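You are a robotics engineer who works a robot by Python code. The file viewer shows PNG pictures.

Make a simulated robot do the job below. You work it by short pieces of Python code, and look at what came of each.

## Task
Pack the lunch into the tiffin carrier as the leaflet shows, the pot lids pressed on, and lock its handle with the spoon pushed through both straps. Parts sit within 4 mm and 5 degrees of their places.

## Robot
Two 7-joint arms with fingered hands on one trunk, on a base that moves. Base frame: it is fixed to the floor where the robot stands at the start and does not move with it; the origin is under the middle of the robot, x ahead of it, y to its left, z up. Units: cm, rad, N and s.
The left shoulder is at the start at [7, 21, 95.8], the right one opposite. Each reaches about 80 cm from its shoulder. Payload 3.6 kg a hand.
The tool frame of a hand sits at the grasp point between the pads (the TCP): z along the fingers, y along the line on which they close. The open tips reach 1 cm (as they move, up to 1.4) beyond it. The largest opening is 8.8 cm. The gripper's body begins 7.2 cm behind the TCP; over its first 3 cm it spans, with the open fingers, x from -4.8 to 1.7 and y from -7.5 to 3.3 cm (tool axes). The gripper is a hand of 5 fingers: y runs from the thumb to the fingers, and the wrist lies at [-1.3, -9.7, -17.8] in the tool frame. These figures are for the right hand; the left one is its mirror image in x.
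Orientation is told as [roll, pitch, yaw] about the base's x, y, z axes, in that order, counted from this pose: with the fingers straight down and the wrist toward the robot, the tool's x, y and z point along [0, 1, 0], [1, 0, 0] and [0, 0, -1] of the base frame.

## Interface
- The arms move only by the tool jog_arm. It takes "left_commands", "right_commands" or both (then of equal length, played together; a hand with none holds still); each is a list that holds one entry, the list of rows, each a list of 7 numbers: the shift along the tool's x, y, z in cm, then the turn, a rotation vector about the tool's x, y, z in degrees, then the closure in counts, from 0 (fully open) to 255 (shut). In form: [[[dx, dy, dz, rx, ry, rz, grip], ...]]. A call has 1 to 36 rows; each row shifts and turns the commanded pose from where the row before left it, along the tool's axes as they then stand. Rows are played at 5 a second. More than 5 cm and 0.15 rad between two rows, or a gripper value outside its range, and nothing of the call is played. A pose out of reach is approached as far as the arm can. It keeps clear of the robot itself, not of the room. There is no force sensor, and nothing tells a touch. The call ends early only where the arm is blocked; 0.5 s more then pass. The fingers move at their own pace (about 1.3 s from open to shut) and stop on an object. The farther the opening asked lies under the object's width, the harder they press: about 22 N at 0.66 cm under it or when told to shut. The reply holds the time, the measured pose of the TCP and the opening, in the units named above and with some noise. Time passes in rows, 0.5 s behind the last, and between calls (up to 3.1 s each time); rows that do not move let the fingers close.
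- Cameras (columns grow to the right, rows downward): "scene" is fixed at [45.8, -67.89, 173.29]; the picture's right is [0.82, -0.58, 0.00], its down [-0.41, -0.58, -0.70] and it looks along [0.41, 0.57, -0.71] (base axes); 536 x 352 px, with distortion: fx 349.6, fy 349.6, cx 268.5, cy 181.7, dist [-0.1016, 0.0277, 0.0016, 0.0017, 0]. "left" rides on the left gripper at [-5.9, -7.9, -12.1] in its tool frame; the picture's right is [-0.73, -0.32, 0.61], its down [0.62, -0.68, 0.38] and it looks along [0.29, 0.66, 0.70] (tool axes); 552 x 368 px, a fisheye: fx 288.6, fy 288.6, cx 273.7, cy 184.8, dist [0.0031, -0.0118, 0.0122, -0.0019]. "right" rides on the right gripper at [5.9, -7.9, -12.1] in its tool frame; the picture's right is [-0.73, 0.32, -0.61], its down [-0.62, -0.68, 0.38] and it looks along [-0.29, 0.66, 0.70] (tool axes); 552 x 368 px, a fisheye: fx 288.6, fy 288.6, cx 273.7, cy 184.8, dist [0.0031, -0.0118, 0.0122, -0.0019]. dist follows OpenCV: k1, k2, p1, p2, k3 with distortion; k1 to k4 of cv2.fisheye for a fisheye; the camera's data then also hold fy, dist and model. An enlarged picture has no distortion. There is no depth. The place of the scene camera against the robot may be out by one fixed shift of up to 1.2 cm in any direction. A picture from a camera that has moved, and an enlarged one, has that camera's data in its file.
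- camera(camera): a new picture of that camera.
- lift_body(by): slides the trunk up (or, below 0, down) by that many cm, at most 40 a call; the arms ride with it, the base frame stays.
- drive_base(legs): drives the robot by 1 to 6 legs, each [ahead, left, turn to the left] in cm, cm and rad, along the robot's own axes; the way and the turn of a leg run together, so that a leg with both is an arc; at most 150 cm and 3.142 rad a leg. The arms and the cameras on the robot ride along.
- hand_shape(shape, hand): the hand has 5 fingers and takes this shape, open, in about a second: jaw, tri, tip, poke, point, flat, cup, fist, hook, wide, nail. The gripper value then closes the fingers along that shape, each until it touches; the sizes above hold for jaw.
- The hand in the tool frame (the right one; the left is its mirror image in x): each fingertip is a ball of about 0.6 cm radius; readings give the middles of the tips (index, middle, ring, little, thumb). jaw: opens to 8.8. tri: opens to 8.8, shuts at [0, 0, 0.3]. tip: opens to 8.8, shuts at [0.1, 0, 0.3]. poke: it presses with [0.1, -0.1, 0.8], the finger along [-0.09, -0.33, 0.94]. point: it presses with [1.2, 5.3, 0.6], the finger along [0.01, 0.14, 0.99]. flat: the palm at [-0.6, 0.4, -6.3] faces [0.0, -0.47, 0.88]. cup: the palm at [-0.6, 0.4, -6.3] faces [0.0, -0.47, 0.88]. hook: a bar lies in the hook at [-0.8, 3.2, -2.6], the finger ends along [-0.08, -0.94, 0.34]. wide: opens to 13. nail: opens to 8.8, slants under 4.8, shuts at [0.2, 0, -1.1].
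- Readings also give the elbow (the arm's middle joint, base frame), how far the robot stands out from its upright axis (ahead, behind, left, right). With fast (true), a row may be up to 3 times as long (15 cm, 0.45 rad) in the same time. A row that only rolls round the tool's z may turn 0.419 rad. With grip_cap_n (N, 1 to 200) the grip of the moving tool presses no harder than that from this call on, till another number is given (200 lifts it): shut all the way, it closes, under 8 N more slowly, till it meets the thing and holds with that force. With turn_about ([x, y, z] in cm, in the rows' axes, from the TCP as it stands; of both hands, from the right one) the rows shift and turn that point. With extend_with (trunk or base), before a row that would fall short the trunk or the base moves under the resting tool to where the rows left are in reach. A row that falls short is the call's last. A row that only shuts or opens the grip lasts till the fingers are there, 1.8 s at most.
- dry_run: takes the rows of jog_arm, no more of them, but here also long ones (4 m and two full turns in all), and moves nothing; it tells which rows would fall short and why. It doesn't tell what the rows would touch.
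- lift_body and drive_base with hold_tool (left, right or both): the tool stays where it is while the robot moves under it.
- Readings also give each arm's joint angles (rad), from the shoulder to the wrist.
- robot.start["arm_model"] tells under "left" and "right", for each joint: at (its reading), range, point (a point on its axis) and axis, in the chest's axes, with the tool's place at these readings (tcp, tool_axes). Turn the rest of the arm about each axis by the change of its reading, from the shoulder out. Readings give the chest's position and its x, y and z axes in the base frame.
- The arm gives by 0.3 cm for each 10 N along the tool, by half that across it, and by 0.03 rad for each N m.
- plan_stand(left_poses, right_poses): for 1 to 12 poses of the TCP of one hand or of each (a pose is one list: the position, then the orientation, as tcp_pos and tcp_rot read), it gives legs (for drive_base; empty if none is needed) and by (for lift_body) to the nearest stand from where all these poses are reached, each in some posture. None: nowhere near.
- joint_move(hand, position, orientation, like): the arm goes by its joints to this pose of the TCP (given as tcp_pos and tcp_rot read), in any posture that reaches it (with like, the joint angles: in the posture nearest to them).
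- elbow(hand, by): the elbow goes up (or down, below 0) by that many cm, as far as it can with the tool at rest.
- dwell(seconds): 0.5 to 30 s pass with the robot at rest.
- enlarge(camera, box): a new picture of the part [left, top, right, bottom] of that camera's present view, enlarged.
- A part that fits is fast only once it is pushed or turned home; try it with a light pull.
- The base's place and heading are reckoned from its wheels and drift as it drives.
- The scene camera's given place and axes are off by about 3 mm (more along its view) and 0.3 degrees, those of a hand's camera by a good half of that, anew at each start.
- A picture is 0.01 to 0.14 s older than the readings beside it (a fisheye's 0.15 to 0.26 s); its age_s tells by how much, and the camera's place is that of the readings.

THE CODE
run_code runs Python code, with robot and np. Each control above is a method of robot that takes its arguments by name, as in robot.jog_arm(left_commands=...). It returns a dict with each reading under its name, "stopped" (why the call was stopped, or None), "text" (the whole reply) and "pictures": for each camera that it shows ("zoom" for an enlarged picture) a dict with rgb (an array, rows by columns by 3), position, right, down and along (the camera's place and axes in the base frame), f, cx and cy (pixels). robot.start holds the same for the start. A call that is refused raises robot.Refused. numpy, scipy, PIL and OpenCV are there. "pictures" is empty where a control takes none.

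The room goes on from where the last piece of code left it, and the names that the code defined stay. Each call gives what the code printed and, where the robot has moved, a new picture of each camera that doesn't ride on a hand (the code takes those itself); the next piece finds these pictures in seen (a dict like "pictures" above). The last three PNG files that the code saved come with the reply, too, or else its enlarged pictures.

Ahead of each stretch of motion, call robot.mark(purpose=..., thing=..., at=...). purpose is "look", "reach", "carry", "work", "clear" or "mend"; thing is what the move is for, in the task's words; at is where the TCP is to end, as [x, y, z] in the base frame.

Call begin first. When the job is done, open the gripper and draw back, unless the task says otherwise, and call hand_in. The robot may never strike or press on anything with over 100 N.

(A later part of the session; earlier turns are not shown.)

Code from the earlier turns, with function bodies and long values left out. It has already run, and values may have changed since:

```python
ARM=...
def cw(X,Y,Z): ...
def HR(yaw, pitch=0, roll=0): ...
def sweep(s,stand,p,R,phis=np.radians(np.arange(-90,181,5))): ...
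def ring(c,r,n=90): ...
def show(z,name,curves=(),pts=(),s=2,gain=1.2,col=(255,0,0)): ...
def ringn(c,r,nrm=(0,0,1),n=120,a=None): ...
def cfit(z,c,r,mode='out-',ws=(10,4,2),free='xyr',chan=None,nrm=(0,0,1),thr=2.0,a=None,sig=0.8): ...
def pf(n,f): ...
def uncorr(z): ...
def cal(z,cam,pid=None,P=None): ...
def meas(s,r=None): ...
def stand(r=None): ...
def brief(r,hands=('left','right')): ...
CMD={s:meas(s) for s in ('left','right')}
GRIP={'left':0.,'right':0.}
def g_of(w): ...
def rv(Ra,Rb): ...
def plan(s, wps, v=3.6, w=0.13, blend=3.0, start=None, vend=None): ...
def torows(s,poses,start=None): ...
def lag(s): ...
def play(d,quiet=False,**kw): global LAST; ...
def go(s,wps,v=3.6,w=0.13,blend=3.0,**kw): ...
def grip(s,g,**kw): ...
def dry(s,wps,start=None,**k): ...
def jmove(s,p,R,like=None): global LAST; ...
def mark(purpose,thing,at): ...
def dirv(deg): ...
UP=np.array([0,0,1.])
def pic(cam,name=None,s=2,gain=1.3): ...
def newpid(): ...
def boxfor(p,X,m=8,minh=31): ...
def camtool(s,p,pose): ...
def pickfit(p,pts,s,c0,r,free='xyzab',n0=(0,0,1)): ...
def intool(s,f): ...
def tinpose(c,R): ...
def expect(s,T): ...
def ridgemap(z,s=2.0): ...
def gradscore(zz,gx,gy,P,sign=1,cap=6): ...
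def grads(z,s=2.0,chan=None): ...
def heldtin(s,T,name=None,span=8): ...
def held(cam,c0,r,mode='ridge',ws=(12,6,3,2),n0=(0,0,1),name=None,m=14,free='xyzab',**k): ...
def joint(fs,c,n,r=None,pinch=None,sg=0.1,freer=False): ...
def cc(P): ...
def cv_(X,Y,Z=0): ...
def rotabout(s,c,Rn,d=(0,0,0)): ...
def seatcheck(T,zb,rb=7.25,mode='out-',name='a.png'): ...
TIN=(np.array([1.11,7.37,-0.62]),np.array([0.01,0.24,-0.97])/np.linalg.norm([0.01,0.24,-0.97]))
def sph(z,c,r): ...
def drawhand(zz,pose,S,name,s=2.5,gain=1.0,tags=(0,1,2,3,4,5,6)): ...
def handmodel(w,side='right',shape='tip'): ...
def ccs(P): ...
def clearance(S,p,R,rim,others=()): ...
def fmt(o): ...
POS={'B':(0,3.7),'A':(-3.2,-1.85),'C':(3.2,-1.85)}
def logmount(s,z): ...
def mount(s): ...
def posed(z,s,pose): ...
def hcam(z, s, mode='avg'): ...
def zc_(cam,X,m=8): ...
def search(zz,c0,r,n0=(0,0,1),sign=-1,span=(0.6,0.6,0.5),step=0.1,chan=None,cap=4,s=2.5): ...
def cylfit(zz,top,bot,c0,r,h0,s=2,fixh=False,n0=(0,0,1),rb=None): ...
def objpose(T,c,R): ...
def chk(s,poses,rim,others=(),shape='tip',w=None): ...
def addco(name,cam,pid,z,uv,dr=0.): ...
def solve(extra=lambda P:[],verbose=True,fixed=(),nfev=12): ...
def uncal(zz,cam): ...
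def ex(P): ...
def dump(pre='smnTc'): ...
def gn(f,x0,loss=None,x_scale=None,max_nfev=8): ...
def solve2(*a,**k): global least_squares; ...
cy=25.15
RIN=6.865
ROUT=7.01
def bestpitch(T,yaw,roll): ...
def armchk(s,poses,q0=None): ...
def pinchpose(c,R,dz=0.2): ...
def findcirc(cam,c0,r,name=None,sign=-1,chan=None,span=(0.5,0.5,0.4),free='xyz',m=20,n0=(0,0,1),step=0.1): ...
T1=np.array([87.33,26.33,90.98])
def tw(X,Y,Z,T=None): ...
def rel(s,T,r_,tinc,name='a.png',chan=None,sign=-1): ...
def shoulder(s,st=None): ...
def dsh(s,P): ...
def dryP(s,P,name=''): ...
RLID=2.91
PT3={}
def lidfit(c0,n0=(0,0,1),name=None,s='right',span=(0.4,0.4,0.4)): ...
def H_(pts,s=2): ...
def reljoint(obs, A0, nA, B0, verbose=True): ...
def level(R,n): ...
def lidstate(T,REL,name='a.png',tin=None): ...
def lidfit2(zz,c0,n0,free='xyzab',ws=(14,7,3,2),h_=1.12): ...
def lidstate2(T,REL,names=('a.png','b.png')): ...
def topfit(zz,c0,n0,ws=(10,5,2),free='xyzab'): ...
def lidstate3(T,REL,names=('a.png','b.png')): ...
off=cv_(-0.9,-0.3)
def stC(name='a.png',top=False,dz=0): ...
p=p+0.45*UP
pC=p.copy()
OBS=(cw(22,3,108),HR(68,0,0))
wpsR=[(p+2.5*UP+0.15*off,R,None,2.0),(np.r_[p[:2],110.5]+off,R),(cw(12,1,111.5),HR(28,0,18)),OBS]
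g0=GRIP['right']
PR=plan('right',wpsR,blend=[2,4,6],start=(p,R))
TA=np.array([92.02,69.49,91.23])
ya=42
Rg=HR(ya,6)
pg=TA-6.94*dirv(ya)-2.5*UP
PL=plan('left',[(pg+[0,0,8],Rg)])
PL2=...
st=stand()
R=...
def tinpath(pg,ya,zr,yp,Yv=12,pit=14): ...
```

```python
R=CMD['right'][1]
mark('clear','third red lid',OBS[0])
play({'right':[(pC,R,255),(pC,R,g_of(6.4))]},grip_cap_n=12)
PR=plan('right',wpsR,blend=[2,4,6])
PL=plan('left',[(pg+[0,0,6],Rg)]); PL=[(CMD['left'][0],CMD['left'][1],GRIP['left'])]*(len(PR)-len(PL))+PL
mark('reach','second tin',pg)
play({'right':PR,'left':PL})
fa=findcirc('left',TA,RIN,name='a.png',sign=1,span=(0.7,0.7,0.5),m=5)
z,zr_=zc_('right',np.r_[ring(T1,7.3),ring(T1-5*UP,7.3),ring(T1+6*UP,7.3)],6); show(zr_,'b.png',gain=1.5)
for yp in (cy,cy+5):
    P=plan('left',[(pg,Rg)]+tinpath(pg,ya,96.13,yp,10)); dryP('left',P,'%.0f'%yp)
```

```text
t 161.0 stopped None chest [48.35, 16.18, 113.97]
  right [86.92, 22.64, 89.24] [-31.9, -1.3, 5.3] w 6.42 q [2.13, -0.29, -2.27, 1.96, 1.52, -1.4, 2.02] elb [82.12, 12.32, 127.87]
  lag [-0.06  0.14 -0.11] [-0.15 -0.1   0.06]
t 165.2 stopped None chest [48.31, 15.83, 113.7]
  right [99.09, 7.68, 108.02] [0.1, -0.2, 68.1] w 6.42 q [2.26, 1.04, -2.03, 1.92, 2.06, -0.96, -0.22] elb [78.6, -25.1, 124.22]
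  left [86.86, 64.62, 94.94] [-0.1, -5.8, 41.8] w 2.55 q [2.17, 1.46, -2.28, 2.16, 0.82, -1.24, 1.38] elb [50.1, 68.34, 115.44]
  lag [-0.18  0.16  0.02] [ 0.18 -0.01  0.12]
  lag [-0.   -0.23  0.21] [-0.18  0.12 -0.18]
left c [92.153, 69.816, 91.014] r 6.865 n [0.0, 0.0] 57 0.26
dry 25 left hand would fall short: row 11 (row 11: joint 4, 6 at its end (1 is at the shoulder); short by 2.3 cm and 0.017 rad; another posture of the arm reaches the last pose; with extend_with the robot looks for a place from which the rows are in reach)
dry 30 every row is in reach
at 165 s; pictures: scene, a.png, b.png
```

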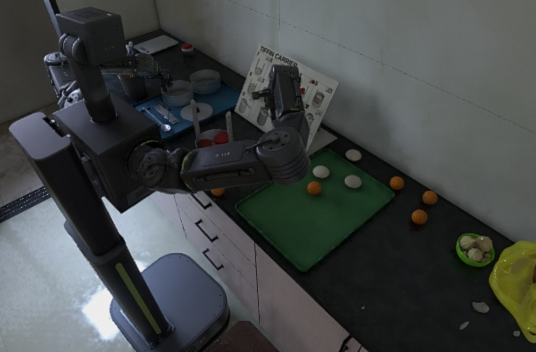

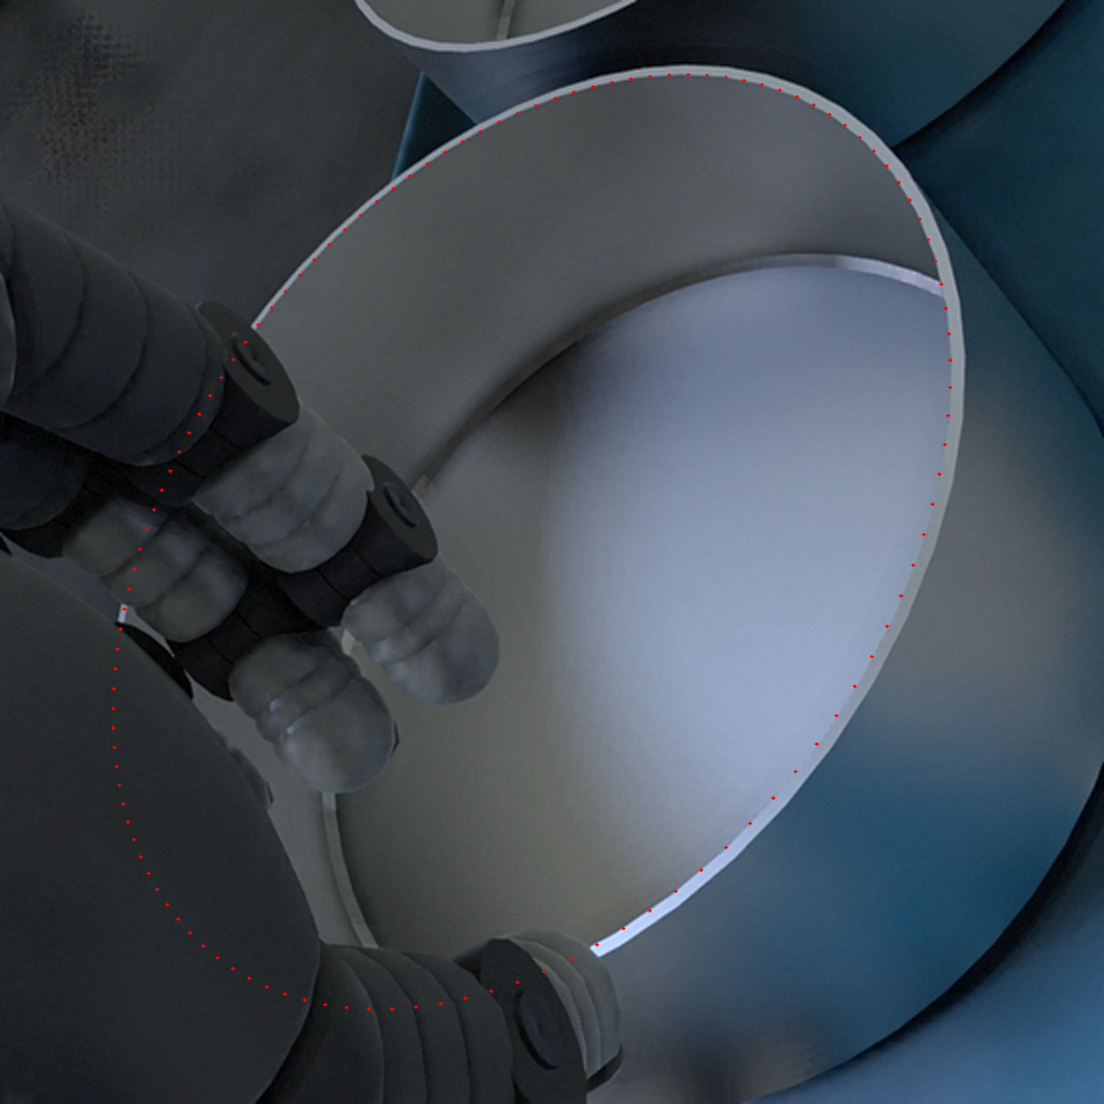

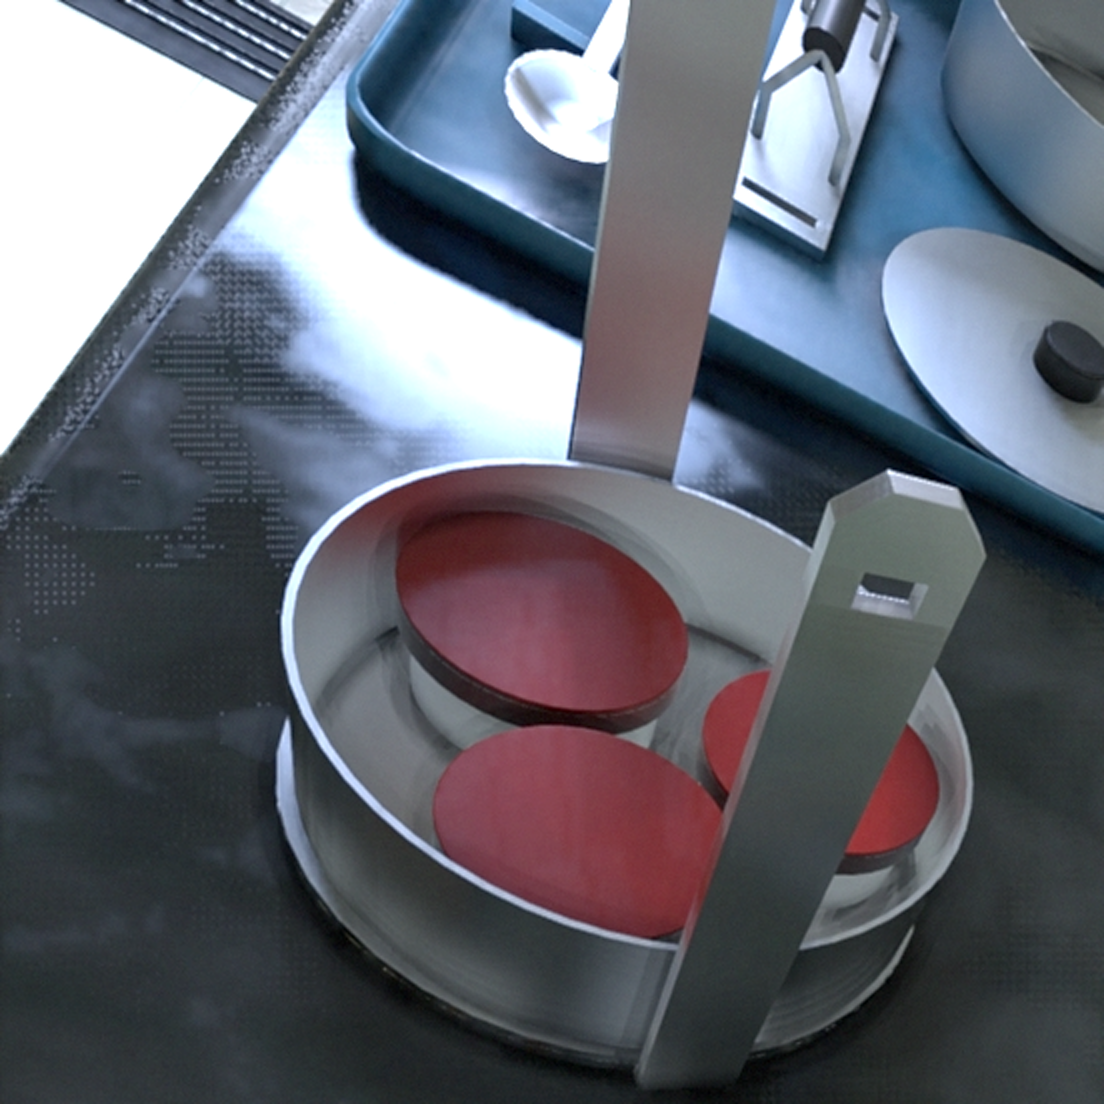

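```python
ft=findcirc('right',T1,RIN,sign=1,span=(0.6,0.6,0.5),m=5); zt=ft['z']; TR1=ft['c']; print(cc(TR1))
cv=[ring(TR1,RIN)]
for k in 'ABC':
    c0=TR1+PT3[k]-T1+0.3*UP
    z,zz=zc_('right',ring(c0,3.3),10)
    f=topfit(zz,c0,UP,ws=(14,7,3,2),free='xy'); f2=topfit(zz,f['c'],UP,ws=(3,2),free='xyz'); f3=topfit(zz,f2['c'],UP,ws=(3,2),free='xyzab')
    print(k,cc(f['c'])-cc(TR1),f['k'],'%.2f'%f['e'],'| xyz',cc(f2['c'])-cc(TR1),'%.2f'%f2['e'],'| tilt',np.degrees(f3['n'][:2]),'want',POS[k]); cv.append(ring(f2['c'],RLID))
show(zt,'a.png',cv,gain=1.5,col=(255,255,0))
```

```text
right c [87.506, 26.378, 90.781] r 6.865 n [0.0, 0.0] 99 0.12
[-0.07  0.36 90.78]
A [-3.31 -2.03 -1.42] 101 0.21 | xyz [-3.2  -2.06 -1.28] 0.13 | tilt [ 0.05 -0.11] want (-3.2, -1.85)
B [ 0.21  3.68 -1.42] 72 0.27 | xyz [ 0.29  3.64 -1.29] 0.13 | tilt [-0.02 -0.21] want (0, 3.7)
C [ 3.02 -1.94 -1.42] 65 0.22 | xyz [ 3.12 -1.96 -1.28] 0.17 | tilt [ 0.07 -0.01] want (3.2, -1.85)
at 165 s; pictures: a.png
```

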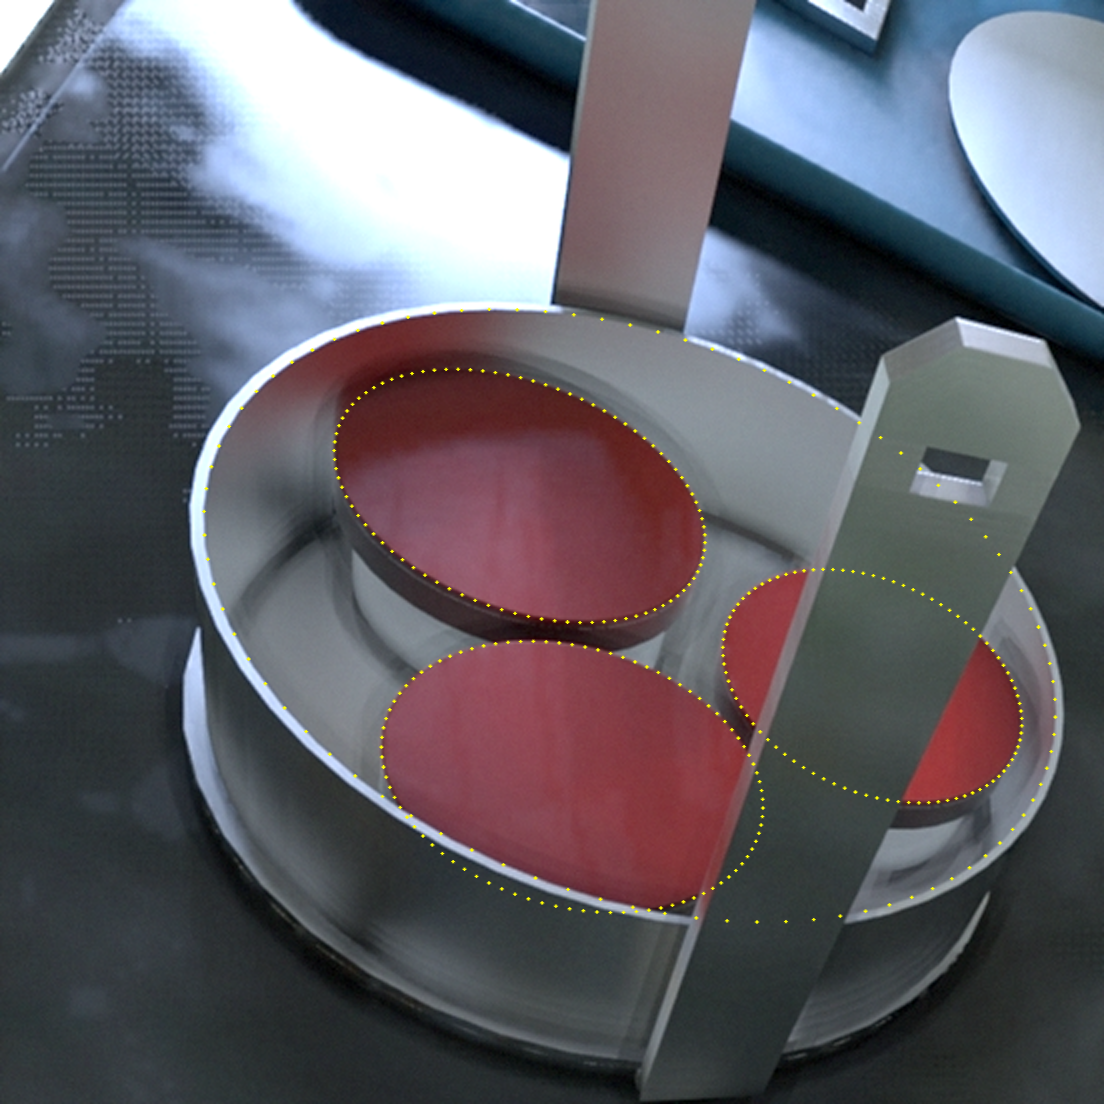

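```python
TAm=fa['c']; pg=TAm-6.94*dirv(ya)-2.55*UP
mark('reach','second tin',pg)
go('left',[(pg+3*UP,Rg),(pg,Rg,None,1.8)],v=2.5,blend=1)
fa2=findcirc('left',TAm,RIN,name='a.png',sign=1,span=(0.5,0.5,0.5),m=5); print(intool('left',fa2))
```

```text
t 166.7 stopped None chest [48.34, 15.85, 113.26]
  left [87.08, 65.27, 88.82] [0.1, -5.6, 41.9] w 2.55 q [1.98, 1.43, -2.28, 2.11, 0.67, -1.11, 1.51] elb [51.45, 68.57, 114.06]
  lag [0.08 0.1  0.36] [-0.17  0.36 -0.11]
left c [92.058, 69.478, 90.984] r 6.865 n [0.0, 0.0] 60 0.29
(array([-0.19,  6.87, -1.81]), array([ 0.  ,  0.1 , -0.99]))
at 167 s; pictures: scene, a.png
```

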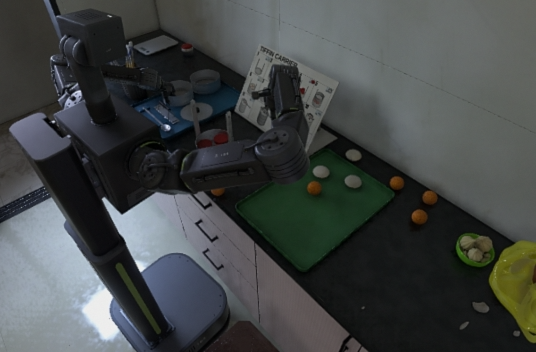

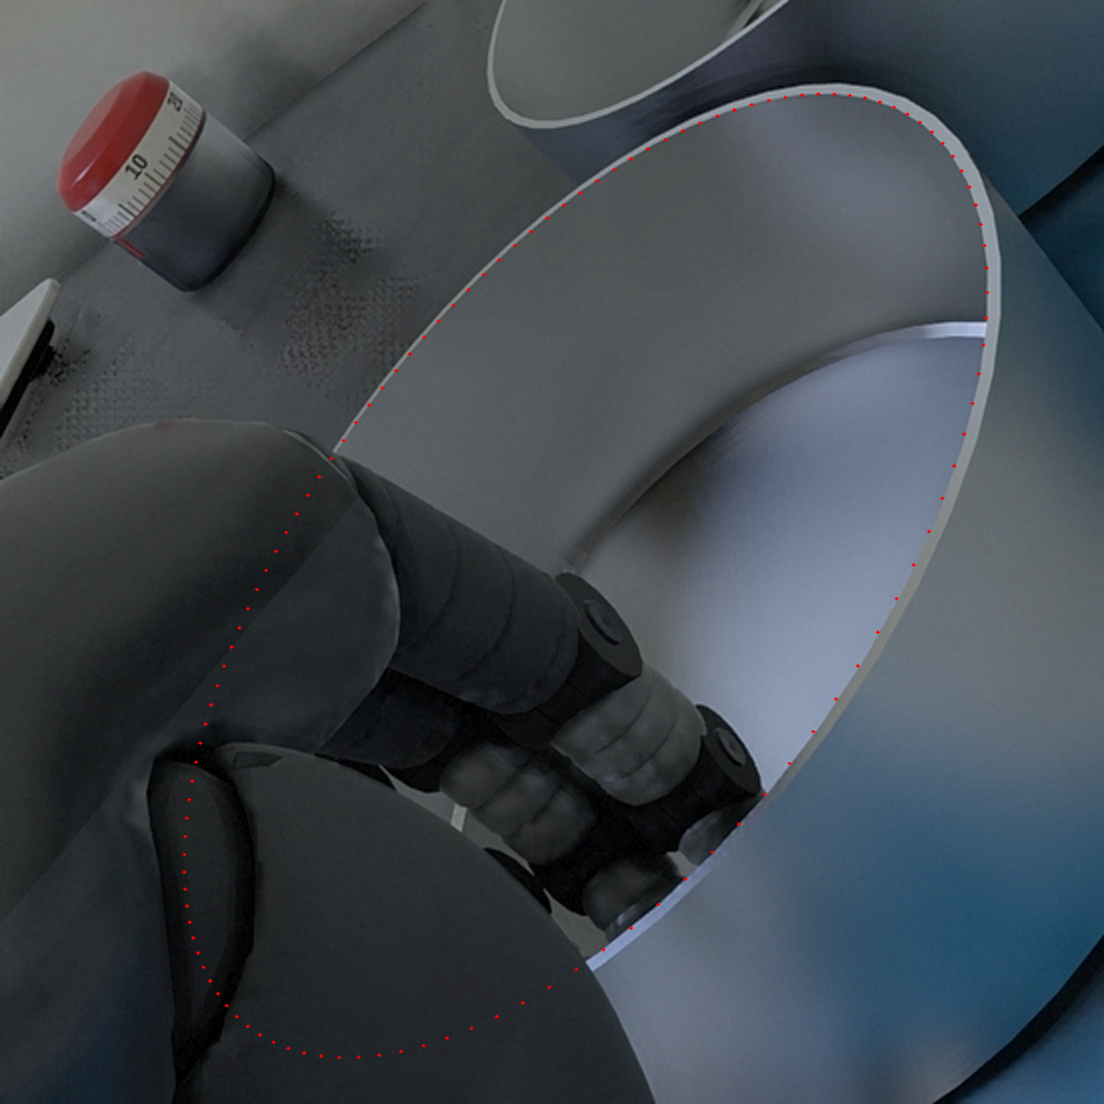

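```python
grip('left',255,grip_cap_n=200)
mark('carry','second tin',tinpose(tw(0,0,96.1),HR(cy+5,14)))
go('left',[(pg+2*UP,HR(ya,8)),(pg+9*UP+1.0*dirv(ya)+[0,-1.5,0],HR(ya,14))],v=2.2,blend=1.5)
f=heldtin('left',TIN,name='a.png'); T2h=intool('left',f); print(T2h,TIN, np.degrees(np.arccos(f['n'][2])))
```

```text
t 168.4 stopped None chest [48.32, 15.88, 113.23]
  left [87.1, 65.23, 88.81] [0.1, -5.6, 41.9] w 0.18 q [1.98, 1.43, -2.28, 2.11, 0.68, -1.12, 1.5] elb [51.25, 68.52, 114.07]
  lag [0.1  0.06 0.35] [-0.17  0.36 -0.11]
t 170.1 stopped None chest [48.33, 15.89, 113.23]
  left [87.74, 64.18, 97.92] [0.2, -13.7, 42.1] w 0.0 q [2.08, 1.47, -2.12, 2.24, 0.71, -1.31, 1.43] elb [50.24, 68.51, 114.59]
  lag [ 0.   -0.16  0.46] [-0.08  0.34  0.15]
tin [-4.4 -1.   4. ] c [91.964, 69.13, 100.672] r 6.865 n [-0.012, -0.078] 22 0.29
(array([ 0.73,  6.93, -1.58]), array([-0.05,  0.18, -0.98])) (array([ 1.11,  7.37, -0.62]), array([ 0.01,  0.24, -0.97])) 4.530174076691555
at 170 s; pictures: scene, a.png
```

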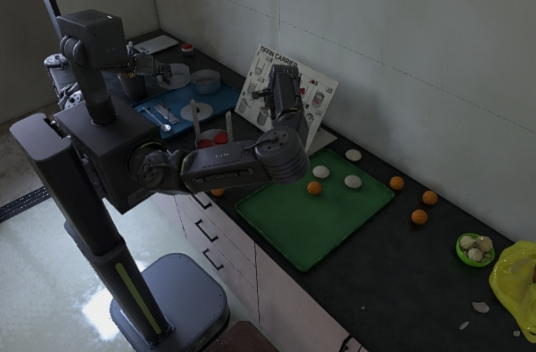

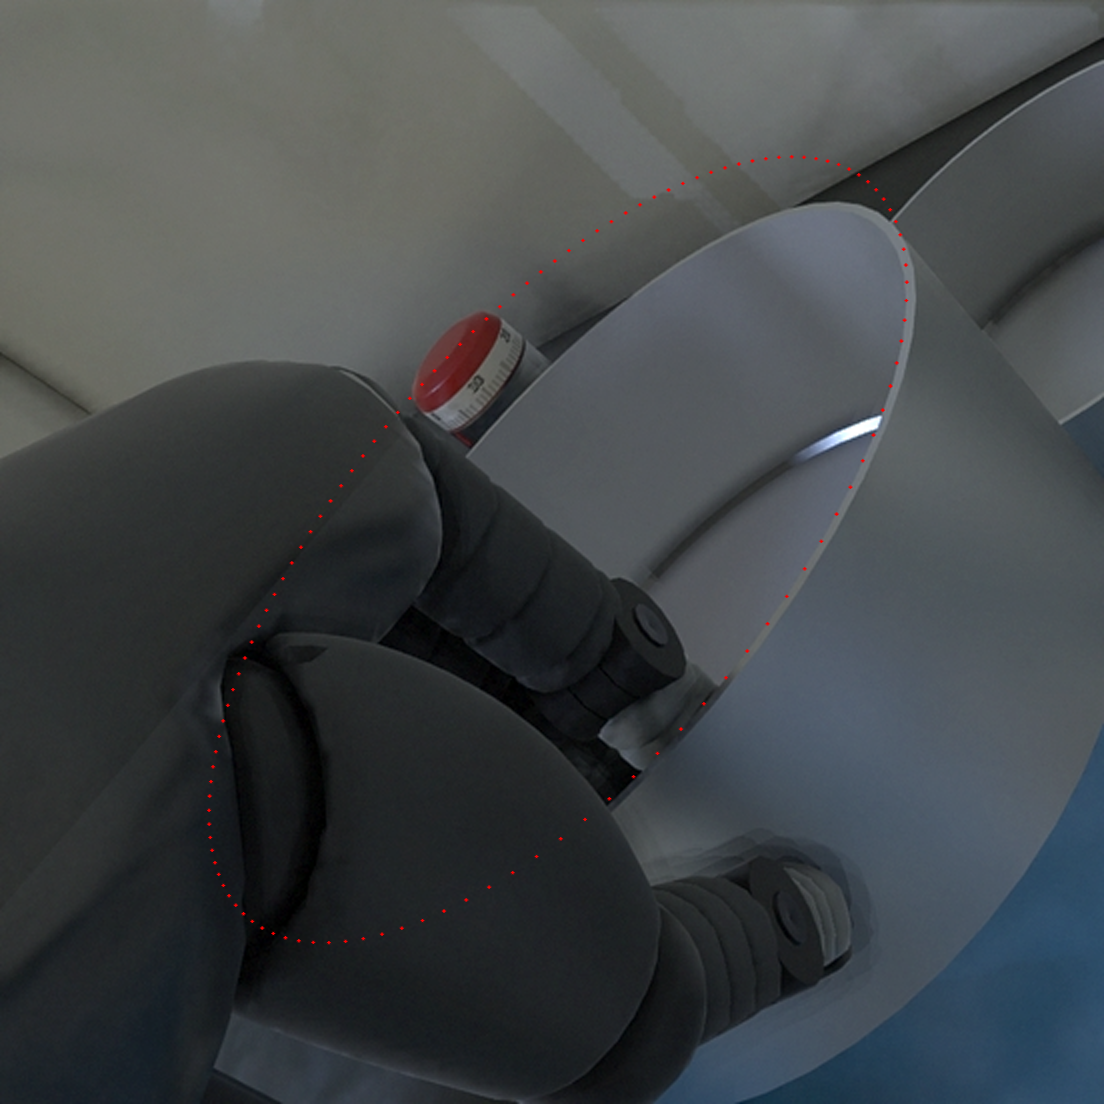

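```python
pts=[(474,452),(502,418),(549,369),(601,323),(650,286),(700,255),(760,227),(800,214),(835,211),(868,218),(893,241),(903,275),(903,320),(893,375),(876,430),(850,487),(820,545),(785,600),(745,652)]
c0,n0=expect('left',TIN); c,n=pickfit(f['z'],pts,2,c0,RIN,n0=n0)
f2=cfit(f['z'],c,RIN,mode='out+',ws=(4,2),free='xyzab',nrm=n,thr=1.0,sig=0.9); pf('tin',f2); f2['z']=f['z']; print(c,n)
T2h=intool('left',f2); print(T2h,np.degrees(np.arccos(f2['n'][2])))
show(f['z'],'a.png',[ringn(f2['c'],RIN,f2['n']),ringn(f2['c']-5.15*f2['n'],ROUT,f2['n'])],gain=1.6)
```

```text
tin c [91.495, 69.086, 99.958] r 6.865 n [0.039, 0.034] 44 0.21
[91.8  69.37 99.79] [0.04 0.03 1.  ]
(array([ 1.01,  6.39, -0.98]), array([-0.  ,  0.29, -0.96])) 2.9400450261116213
at 170 s; pictures: a.png
```

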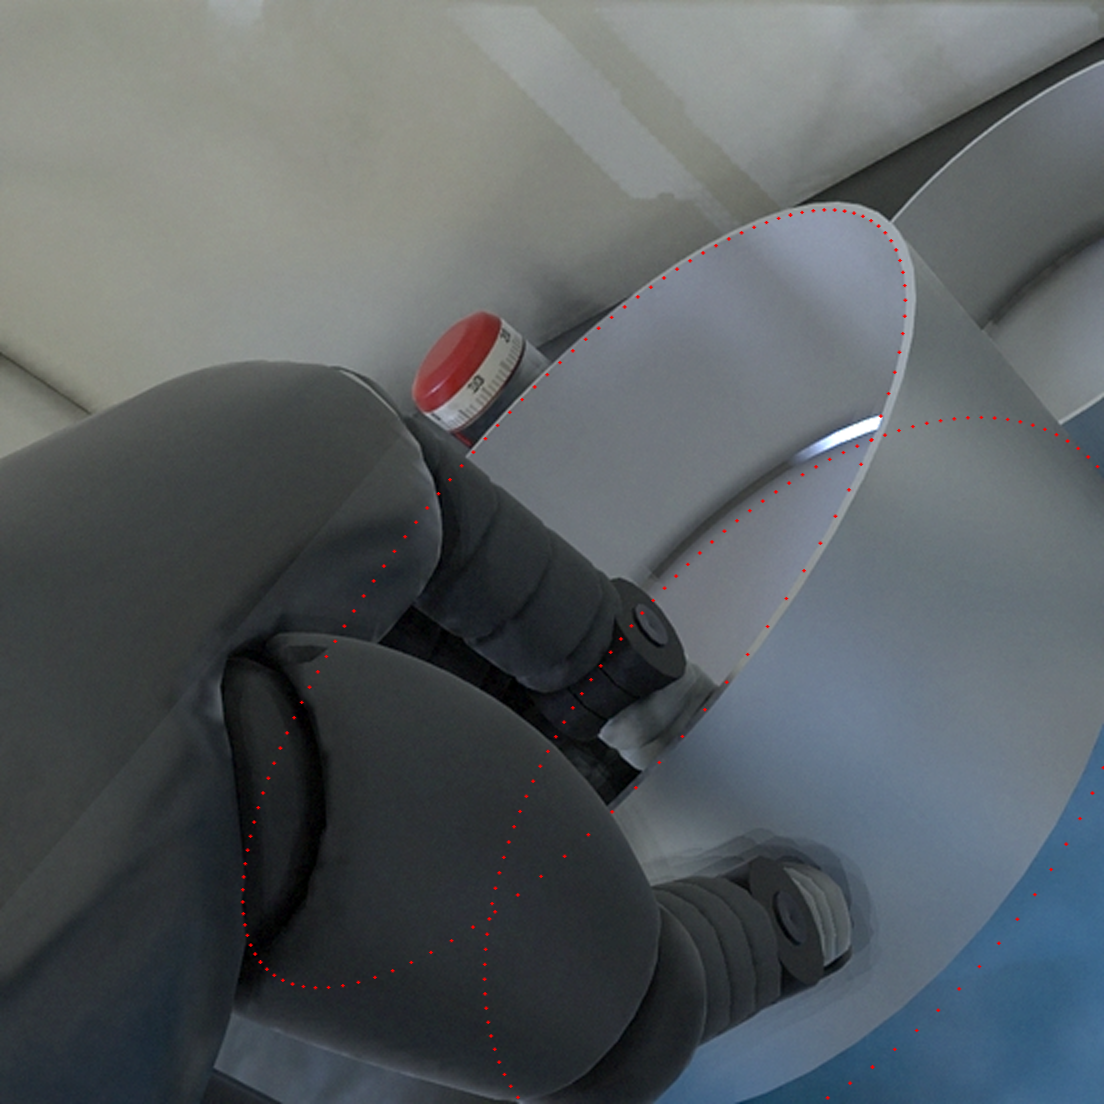

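```python
bot=H_([(1100,735),(1075,790),(1040,850),(1000,905),(950,962),(900,1008),(850,1050),(800,1085)])
g=cylfit(f['z'],f2['uv'],bot,c0,RIN,5.15,s=0,fixh=True,n0=n0,rb=ROUT); pf('cyl',g); print(intool('left',g),np.degrees(np.arccos(g['n'][2])))
show(f['z'],'a.png',[ringn(g['c'],RIN,g['n']),ringn(g['c']-5.15*g['n'],ROUT,g['n'])],gain=1.6)
z,zz=zc_('right',np.r_[ringn(g['c'],7.3,g['n']),ringn(g['c']-5.5*g['n'],7.3,g['n'])],6)
show(zz,'b.png',[ringn(g['c'],RIN,g['n']),ringn(g['c']-5.15*g['n'],ROUT,g['n'])],gain=1.5)
```

```text
cyl c [91.953, 69.507, 99.684] r 6.865 n [0.032, 0.025] 53 0.76
(array([ 1.02,  6.93, -0.56]), array([-0.  ,  0.28, -0.96])) 2.3434437607679968
at 170 s; pictures: a.png, b.png
```

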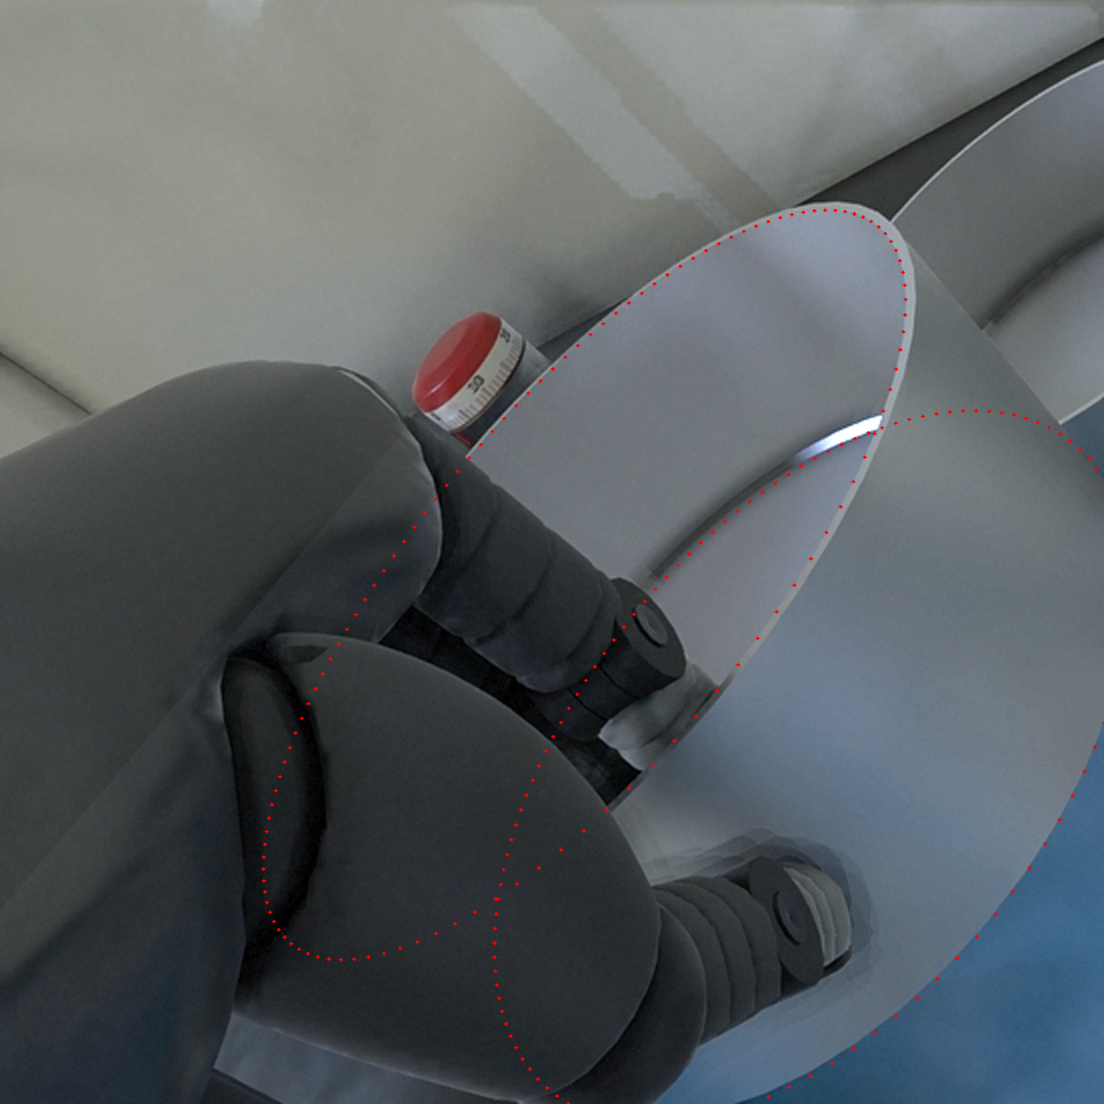

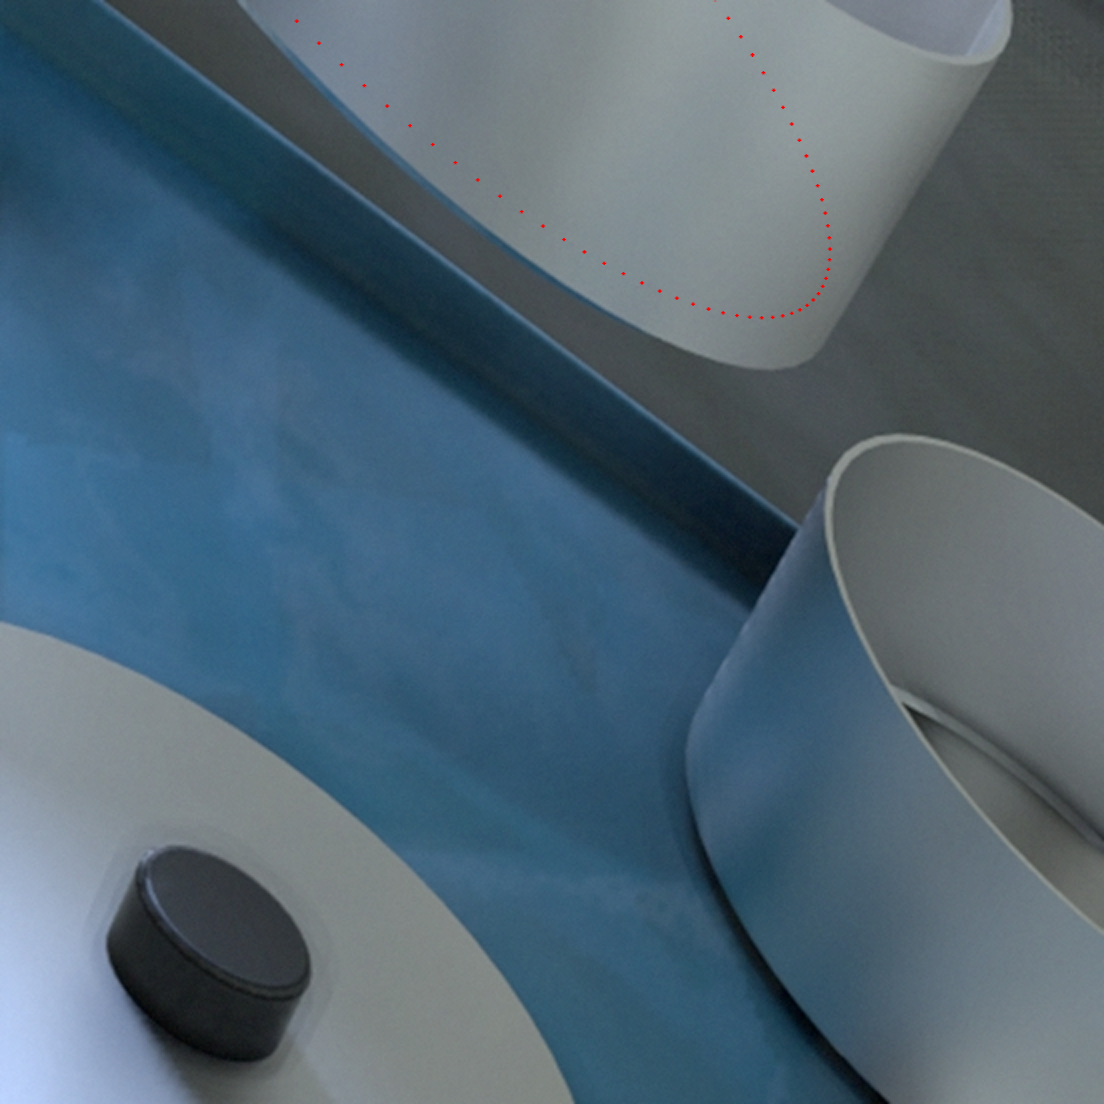

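```python
TIN1=TIN; TIN=intool('left',g)
def tinpath(zr,yp,ya,Yv=10,pit=16):
    Rp=HR(yp,pit); ym=(ya+yp)/2
    return [(tinpose(cw(-18,Yv+1,113),HR(ym,14)),HR(ym,14)),(tinpose(tw(0,5.5,113.8),Rp),Rp),(tinpose(tw(0,4.5,zr+1.8),Rp),Rp),(tinpose(tw(0,0,zr+1.0),Rp),Rp),(tinpose(tw(0,0,zr-0.2),Rp),Rp)]
for yp in (cy+5,cy+8,cy+12):
    W=tinpath(96.13,yp,ya); P=plan('left',W,blend=[7,3,1,0.5])
    if dryP('left',P,'%.0f'%yp): break
P=plan('left',W[:3],blend=[7,3])
def tinclear(P,T):
    out=[]
    for p,R,g_ in P:
        c=p+R@T[0]; n=R@T[1]; Q=ccs(np.vstack([ringn(c-k*n,ROUT,n,n=72) for k in (0,2,4,5.6)]+[ringn(c-5.6*n,r_,n,n=72) for r_ in (6,5,4,3,2,1)]))
        d=np.linalg.norm(np.c_[np.maximum(np.abs(np.abs(Q[:,0])-7.45)-0.2,0),np.maximum(np.abs(Q[:,1])-1.1,0),np.maximum(Q[:,2]-106.1,0)],axis=1).min()
        out.append((cc(c).round(1).tolist(),round(d,2),round(clearance(handmodel(0.1,'left','jaw'),p,R,80)['strap'][0],2)))
    return out
for o in tinclear(P,TIN): print(o)
```

```text
dry 30 every row is in reach
([-36.4, 22.2, 100.2], np.float64(28.5), np.float64(15.47))
([-34.7, 21.2, 101.4], np.float64(26.5), np.float64(13.91))
([-32.2, 19.7, 103.2], np.float64(23.6), np.float64(11.99))
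([-29.6, 18.1, 105.0], np.float64(20.58), np.float64(10.63))
([-27.0, 16.5, 106.8], np.float64(17.57), np.float64(10.09))
([-24.4, 14.9, 108.6], np.float64(14.55), np.float64(10.32))
([-21.8, 13.3, 110.3], np.float64(11.52), np.float64(11.08))
([-18.9, 11.9, 111.7], np.float64(8.39), np.float64(9.23))
([-15.7, 10.5, 112.7], np.float64(5.37), np.float64(6.98))
([-12.4, 9.4, 113.2], np.float64(2.9), np.float64(4.91))
([-8.9, 8.3, 113.4], np.float64(1.88), np.float64(4.23))
([-5.5, 7.3, 113.6], np.float64(1.97), np.float64(4.8))
([-2.0, 6.3, 113.6], np.float64(1.97), np.float64(6.33))
([-0.1, 5.5, 111.1], np.float64(1.38), np.float64(5.41))
([-0.1, 5.3, 107.6], np.float64(1.26), np.float64(4.52))
([-0.1, 5.1, 104.2], np.float64(1.15), np.float64(4.14))
([-0.1, 4.9, 100.9], np.float64(1.09), np.float64(3.88))
([-0.1, 4.7, 98.8], np.float64(1.02), np.float64(3.89))
([-0.1, 4.7, 97.9], np.float64(0.98), np.float64(3.9))
at 170 s; pictures: scene
```

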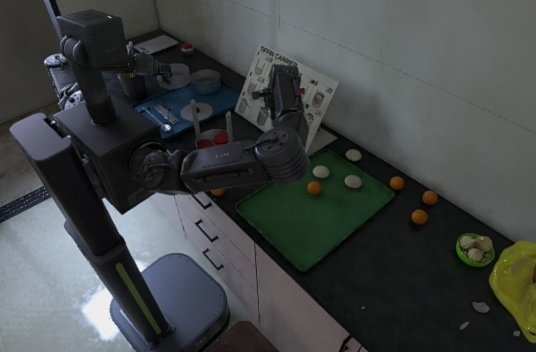

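```python
play({'left':P})
c0,n0=expect('left',TIN)
z,zR=zc_('right',np.r_[ringn(c0,7.2,n0),ring(T1,7.2)],8); show(zR,'a.png',[ringn(c0,RIN,n0)[::2],ringn(c0-5.15*n0,ROUT,n0)[::2],ring(TR1,RIN)[::2]],gain=1.4)
z,zL=zc_('left',np.r_[ringn(c0,7.2,n0),ring(T1,7.2)],8); show(zL,'b.png',[ringn(c0,RIN,n0)[::2],ringn(c0-5.15*n0,ROUT,n0)[::2],ring(T1,RIN)[::2]],gain=1.6)
```

```text
t 174.4 stopped None chest [48.46, 15.79, 113.2]
  left [86.29, 24.01, 95.75] [0.1, -15.8, 30.3] w 0.0 q [2.34, -0.12, -2.15, 2.29, 1.3, -1.41, 2.68] elb [74.15, 36.11, 132.93]
  lag [ 0.   -0.08  0.27] [0.   0.22 0.19]
at 174 s; pictures: scene, a.png, b.png
```

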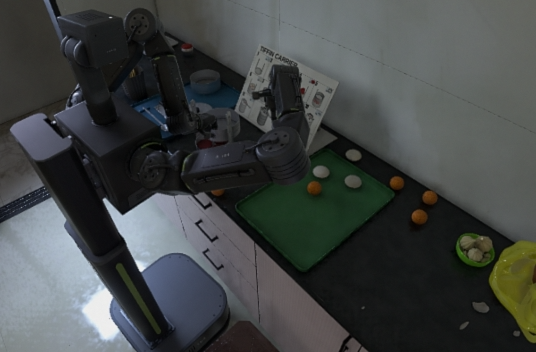

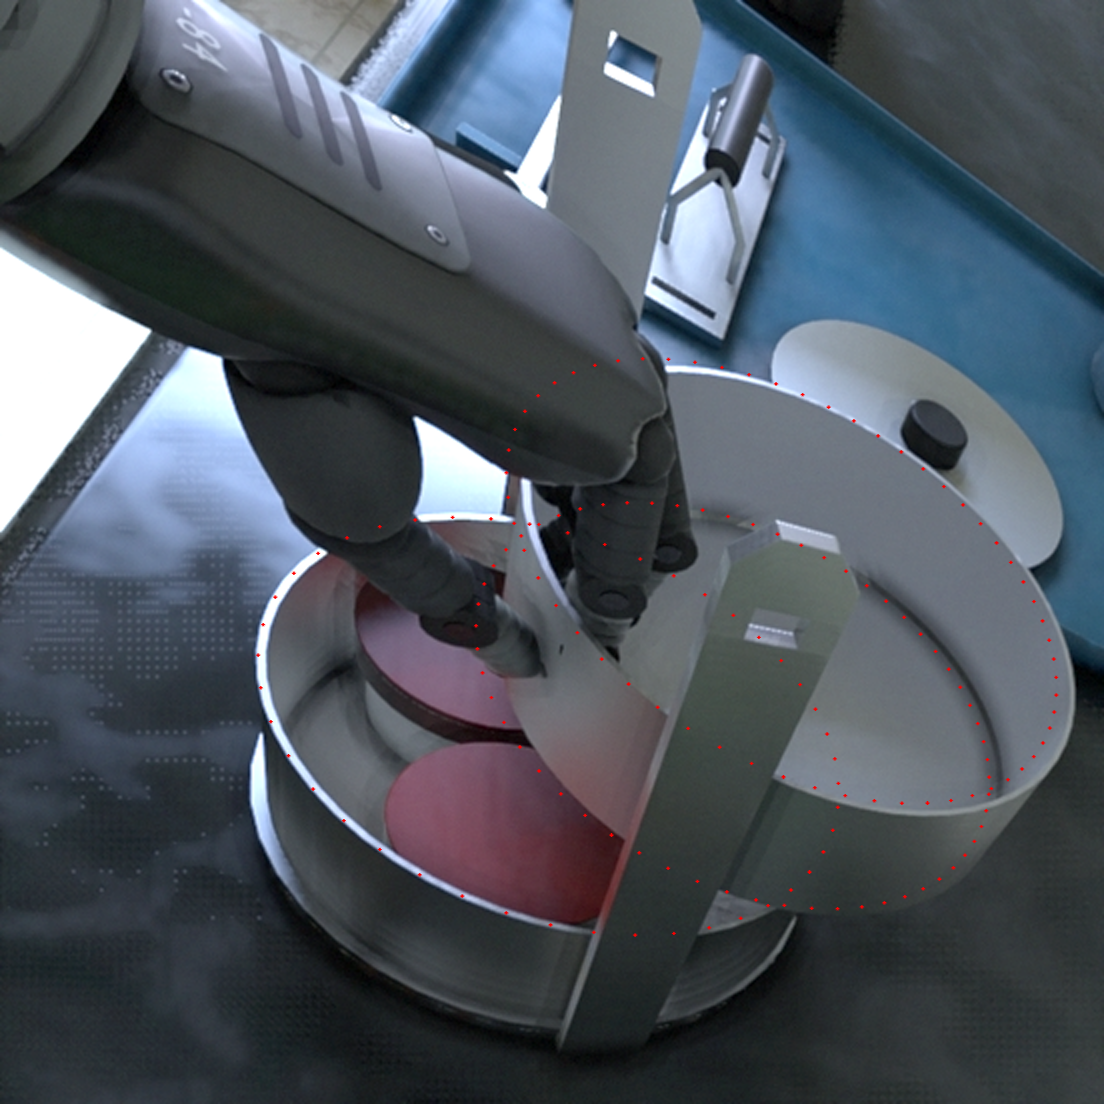

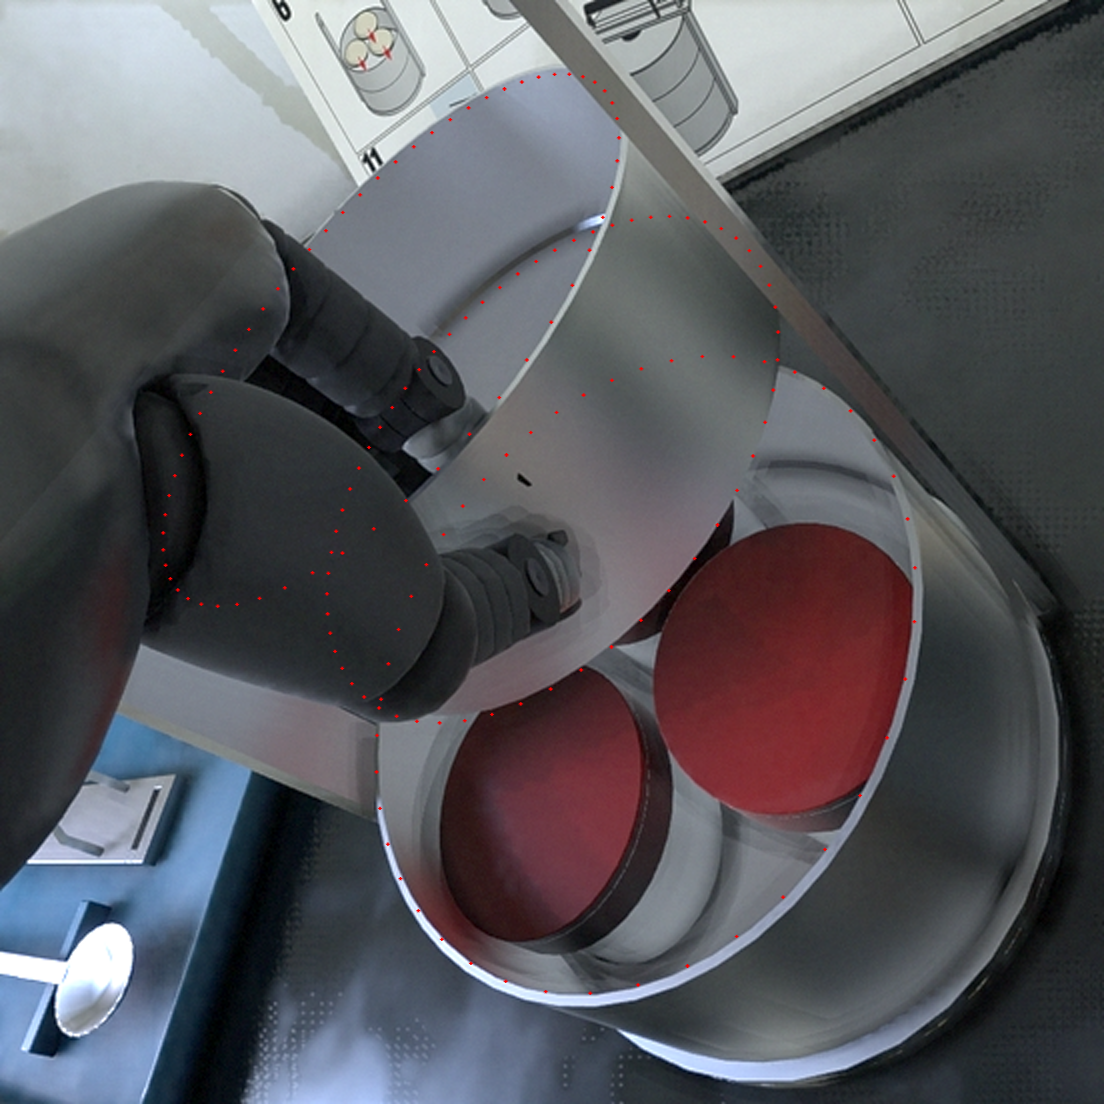

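```python
def tinrel(zR,zL,c0,n0,BR,BL,span=0.4,bottom=True):
    obs=[]; res={}
    for ic,(zz,Bp) in enumerate(((zR,BR),(zL,BL))):
        c=search(zz,c0,RIN,n0,1,(span,span,span),0.1); fa=cfit(zz,c,RIN,mode='out+',ws=(4,2),free='xyz',nrm=n0,thr=1.2,sig=0.8); fa=cfit(zz,fa['c'],RIN,mode='out+',ws=(2,),free='xyzab',nrm=n0,thr=1.2,sig=0.8); pf('held %d'%ic,fa)
        obs.append((zz,fa['uv'],'A',RIN,0,ic))
        if Bp is not None:
            c=search(zz,Bp,RIN,UP,1,(0.3,0.3,0.3),0.1); fb=cfit(zz,c,RIN,mode='out+',ws=(4,2),free='xyz',thr=1.5,sig=0.8); pf('low %d'%ic,fb); obs.append((zz,fb['uv'],'B',RIN,0,ic)); res[ic]=(fa,fb)
    return obs,res
obs,res=tinrel(zR,zL,c0,n0,TR1,T1)
A,n,B=reljoint(obs,c0,n0,TR1)
offL=res[1][1]['c']-B
show(zR,'a.png',[ringn(A,RIN,n)[::2],ringn(A-5.15*n,ROUT,n)[::2],ring(B,RIN)[::2]],gain=1.4)
show(zL,'b.png',[ringn(A+offL,RIN,n)[::2],ringn(A+offL-5.15*n,ROUT,n)[::2],ring(B+offL,RIN)[::2]],gain=1.6)
```

```text
held 0 c [91.855, 28.351, 97.838] r 6.865 n [0.002, -0.001] 88 0.16
low 0 c [87.553, 26.627, 90.56] r 6.865 n [0.0, 0.0] 57 0.25
held 1 c [90.832, 27.747, 98.29] r 6.865 n [0.005, 0.009] 43 0.30
low 1 c [87.328, 26.468, 90.759] r 6.865 n [0.0, 0.0] 55 0.13
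rel [0.22 4.62 7.18] n [ 0.   -0.01] sd [0.04 0.05 0.05] off [-0.25 -0.12  0.12] rms 0.48
at 174 s; pictures: a.png, b.png
```

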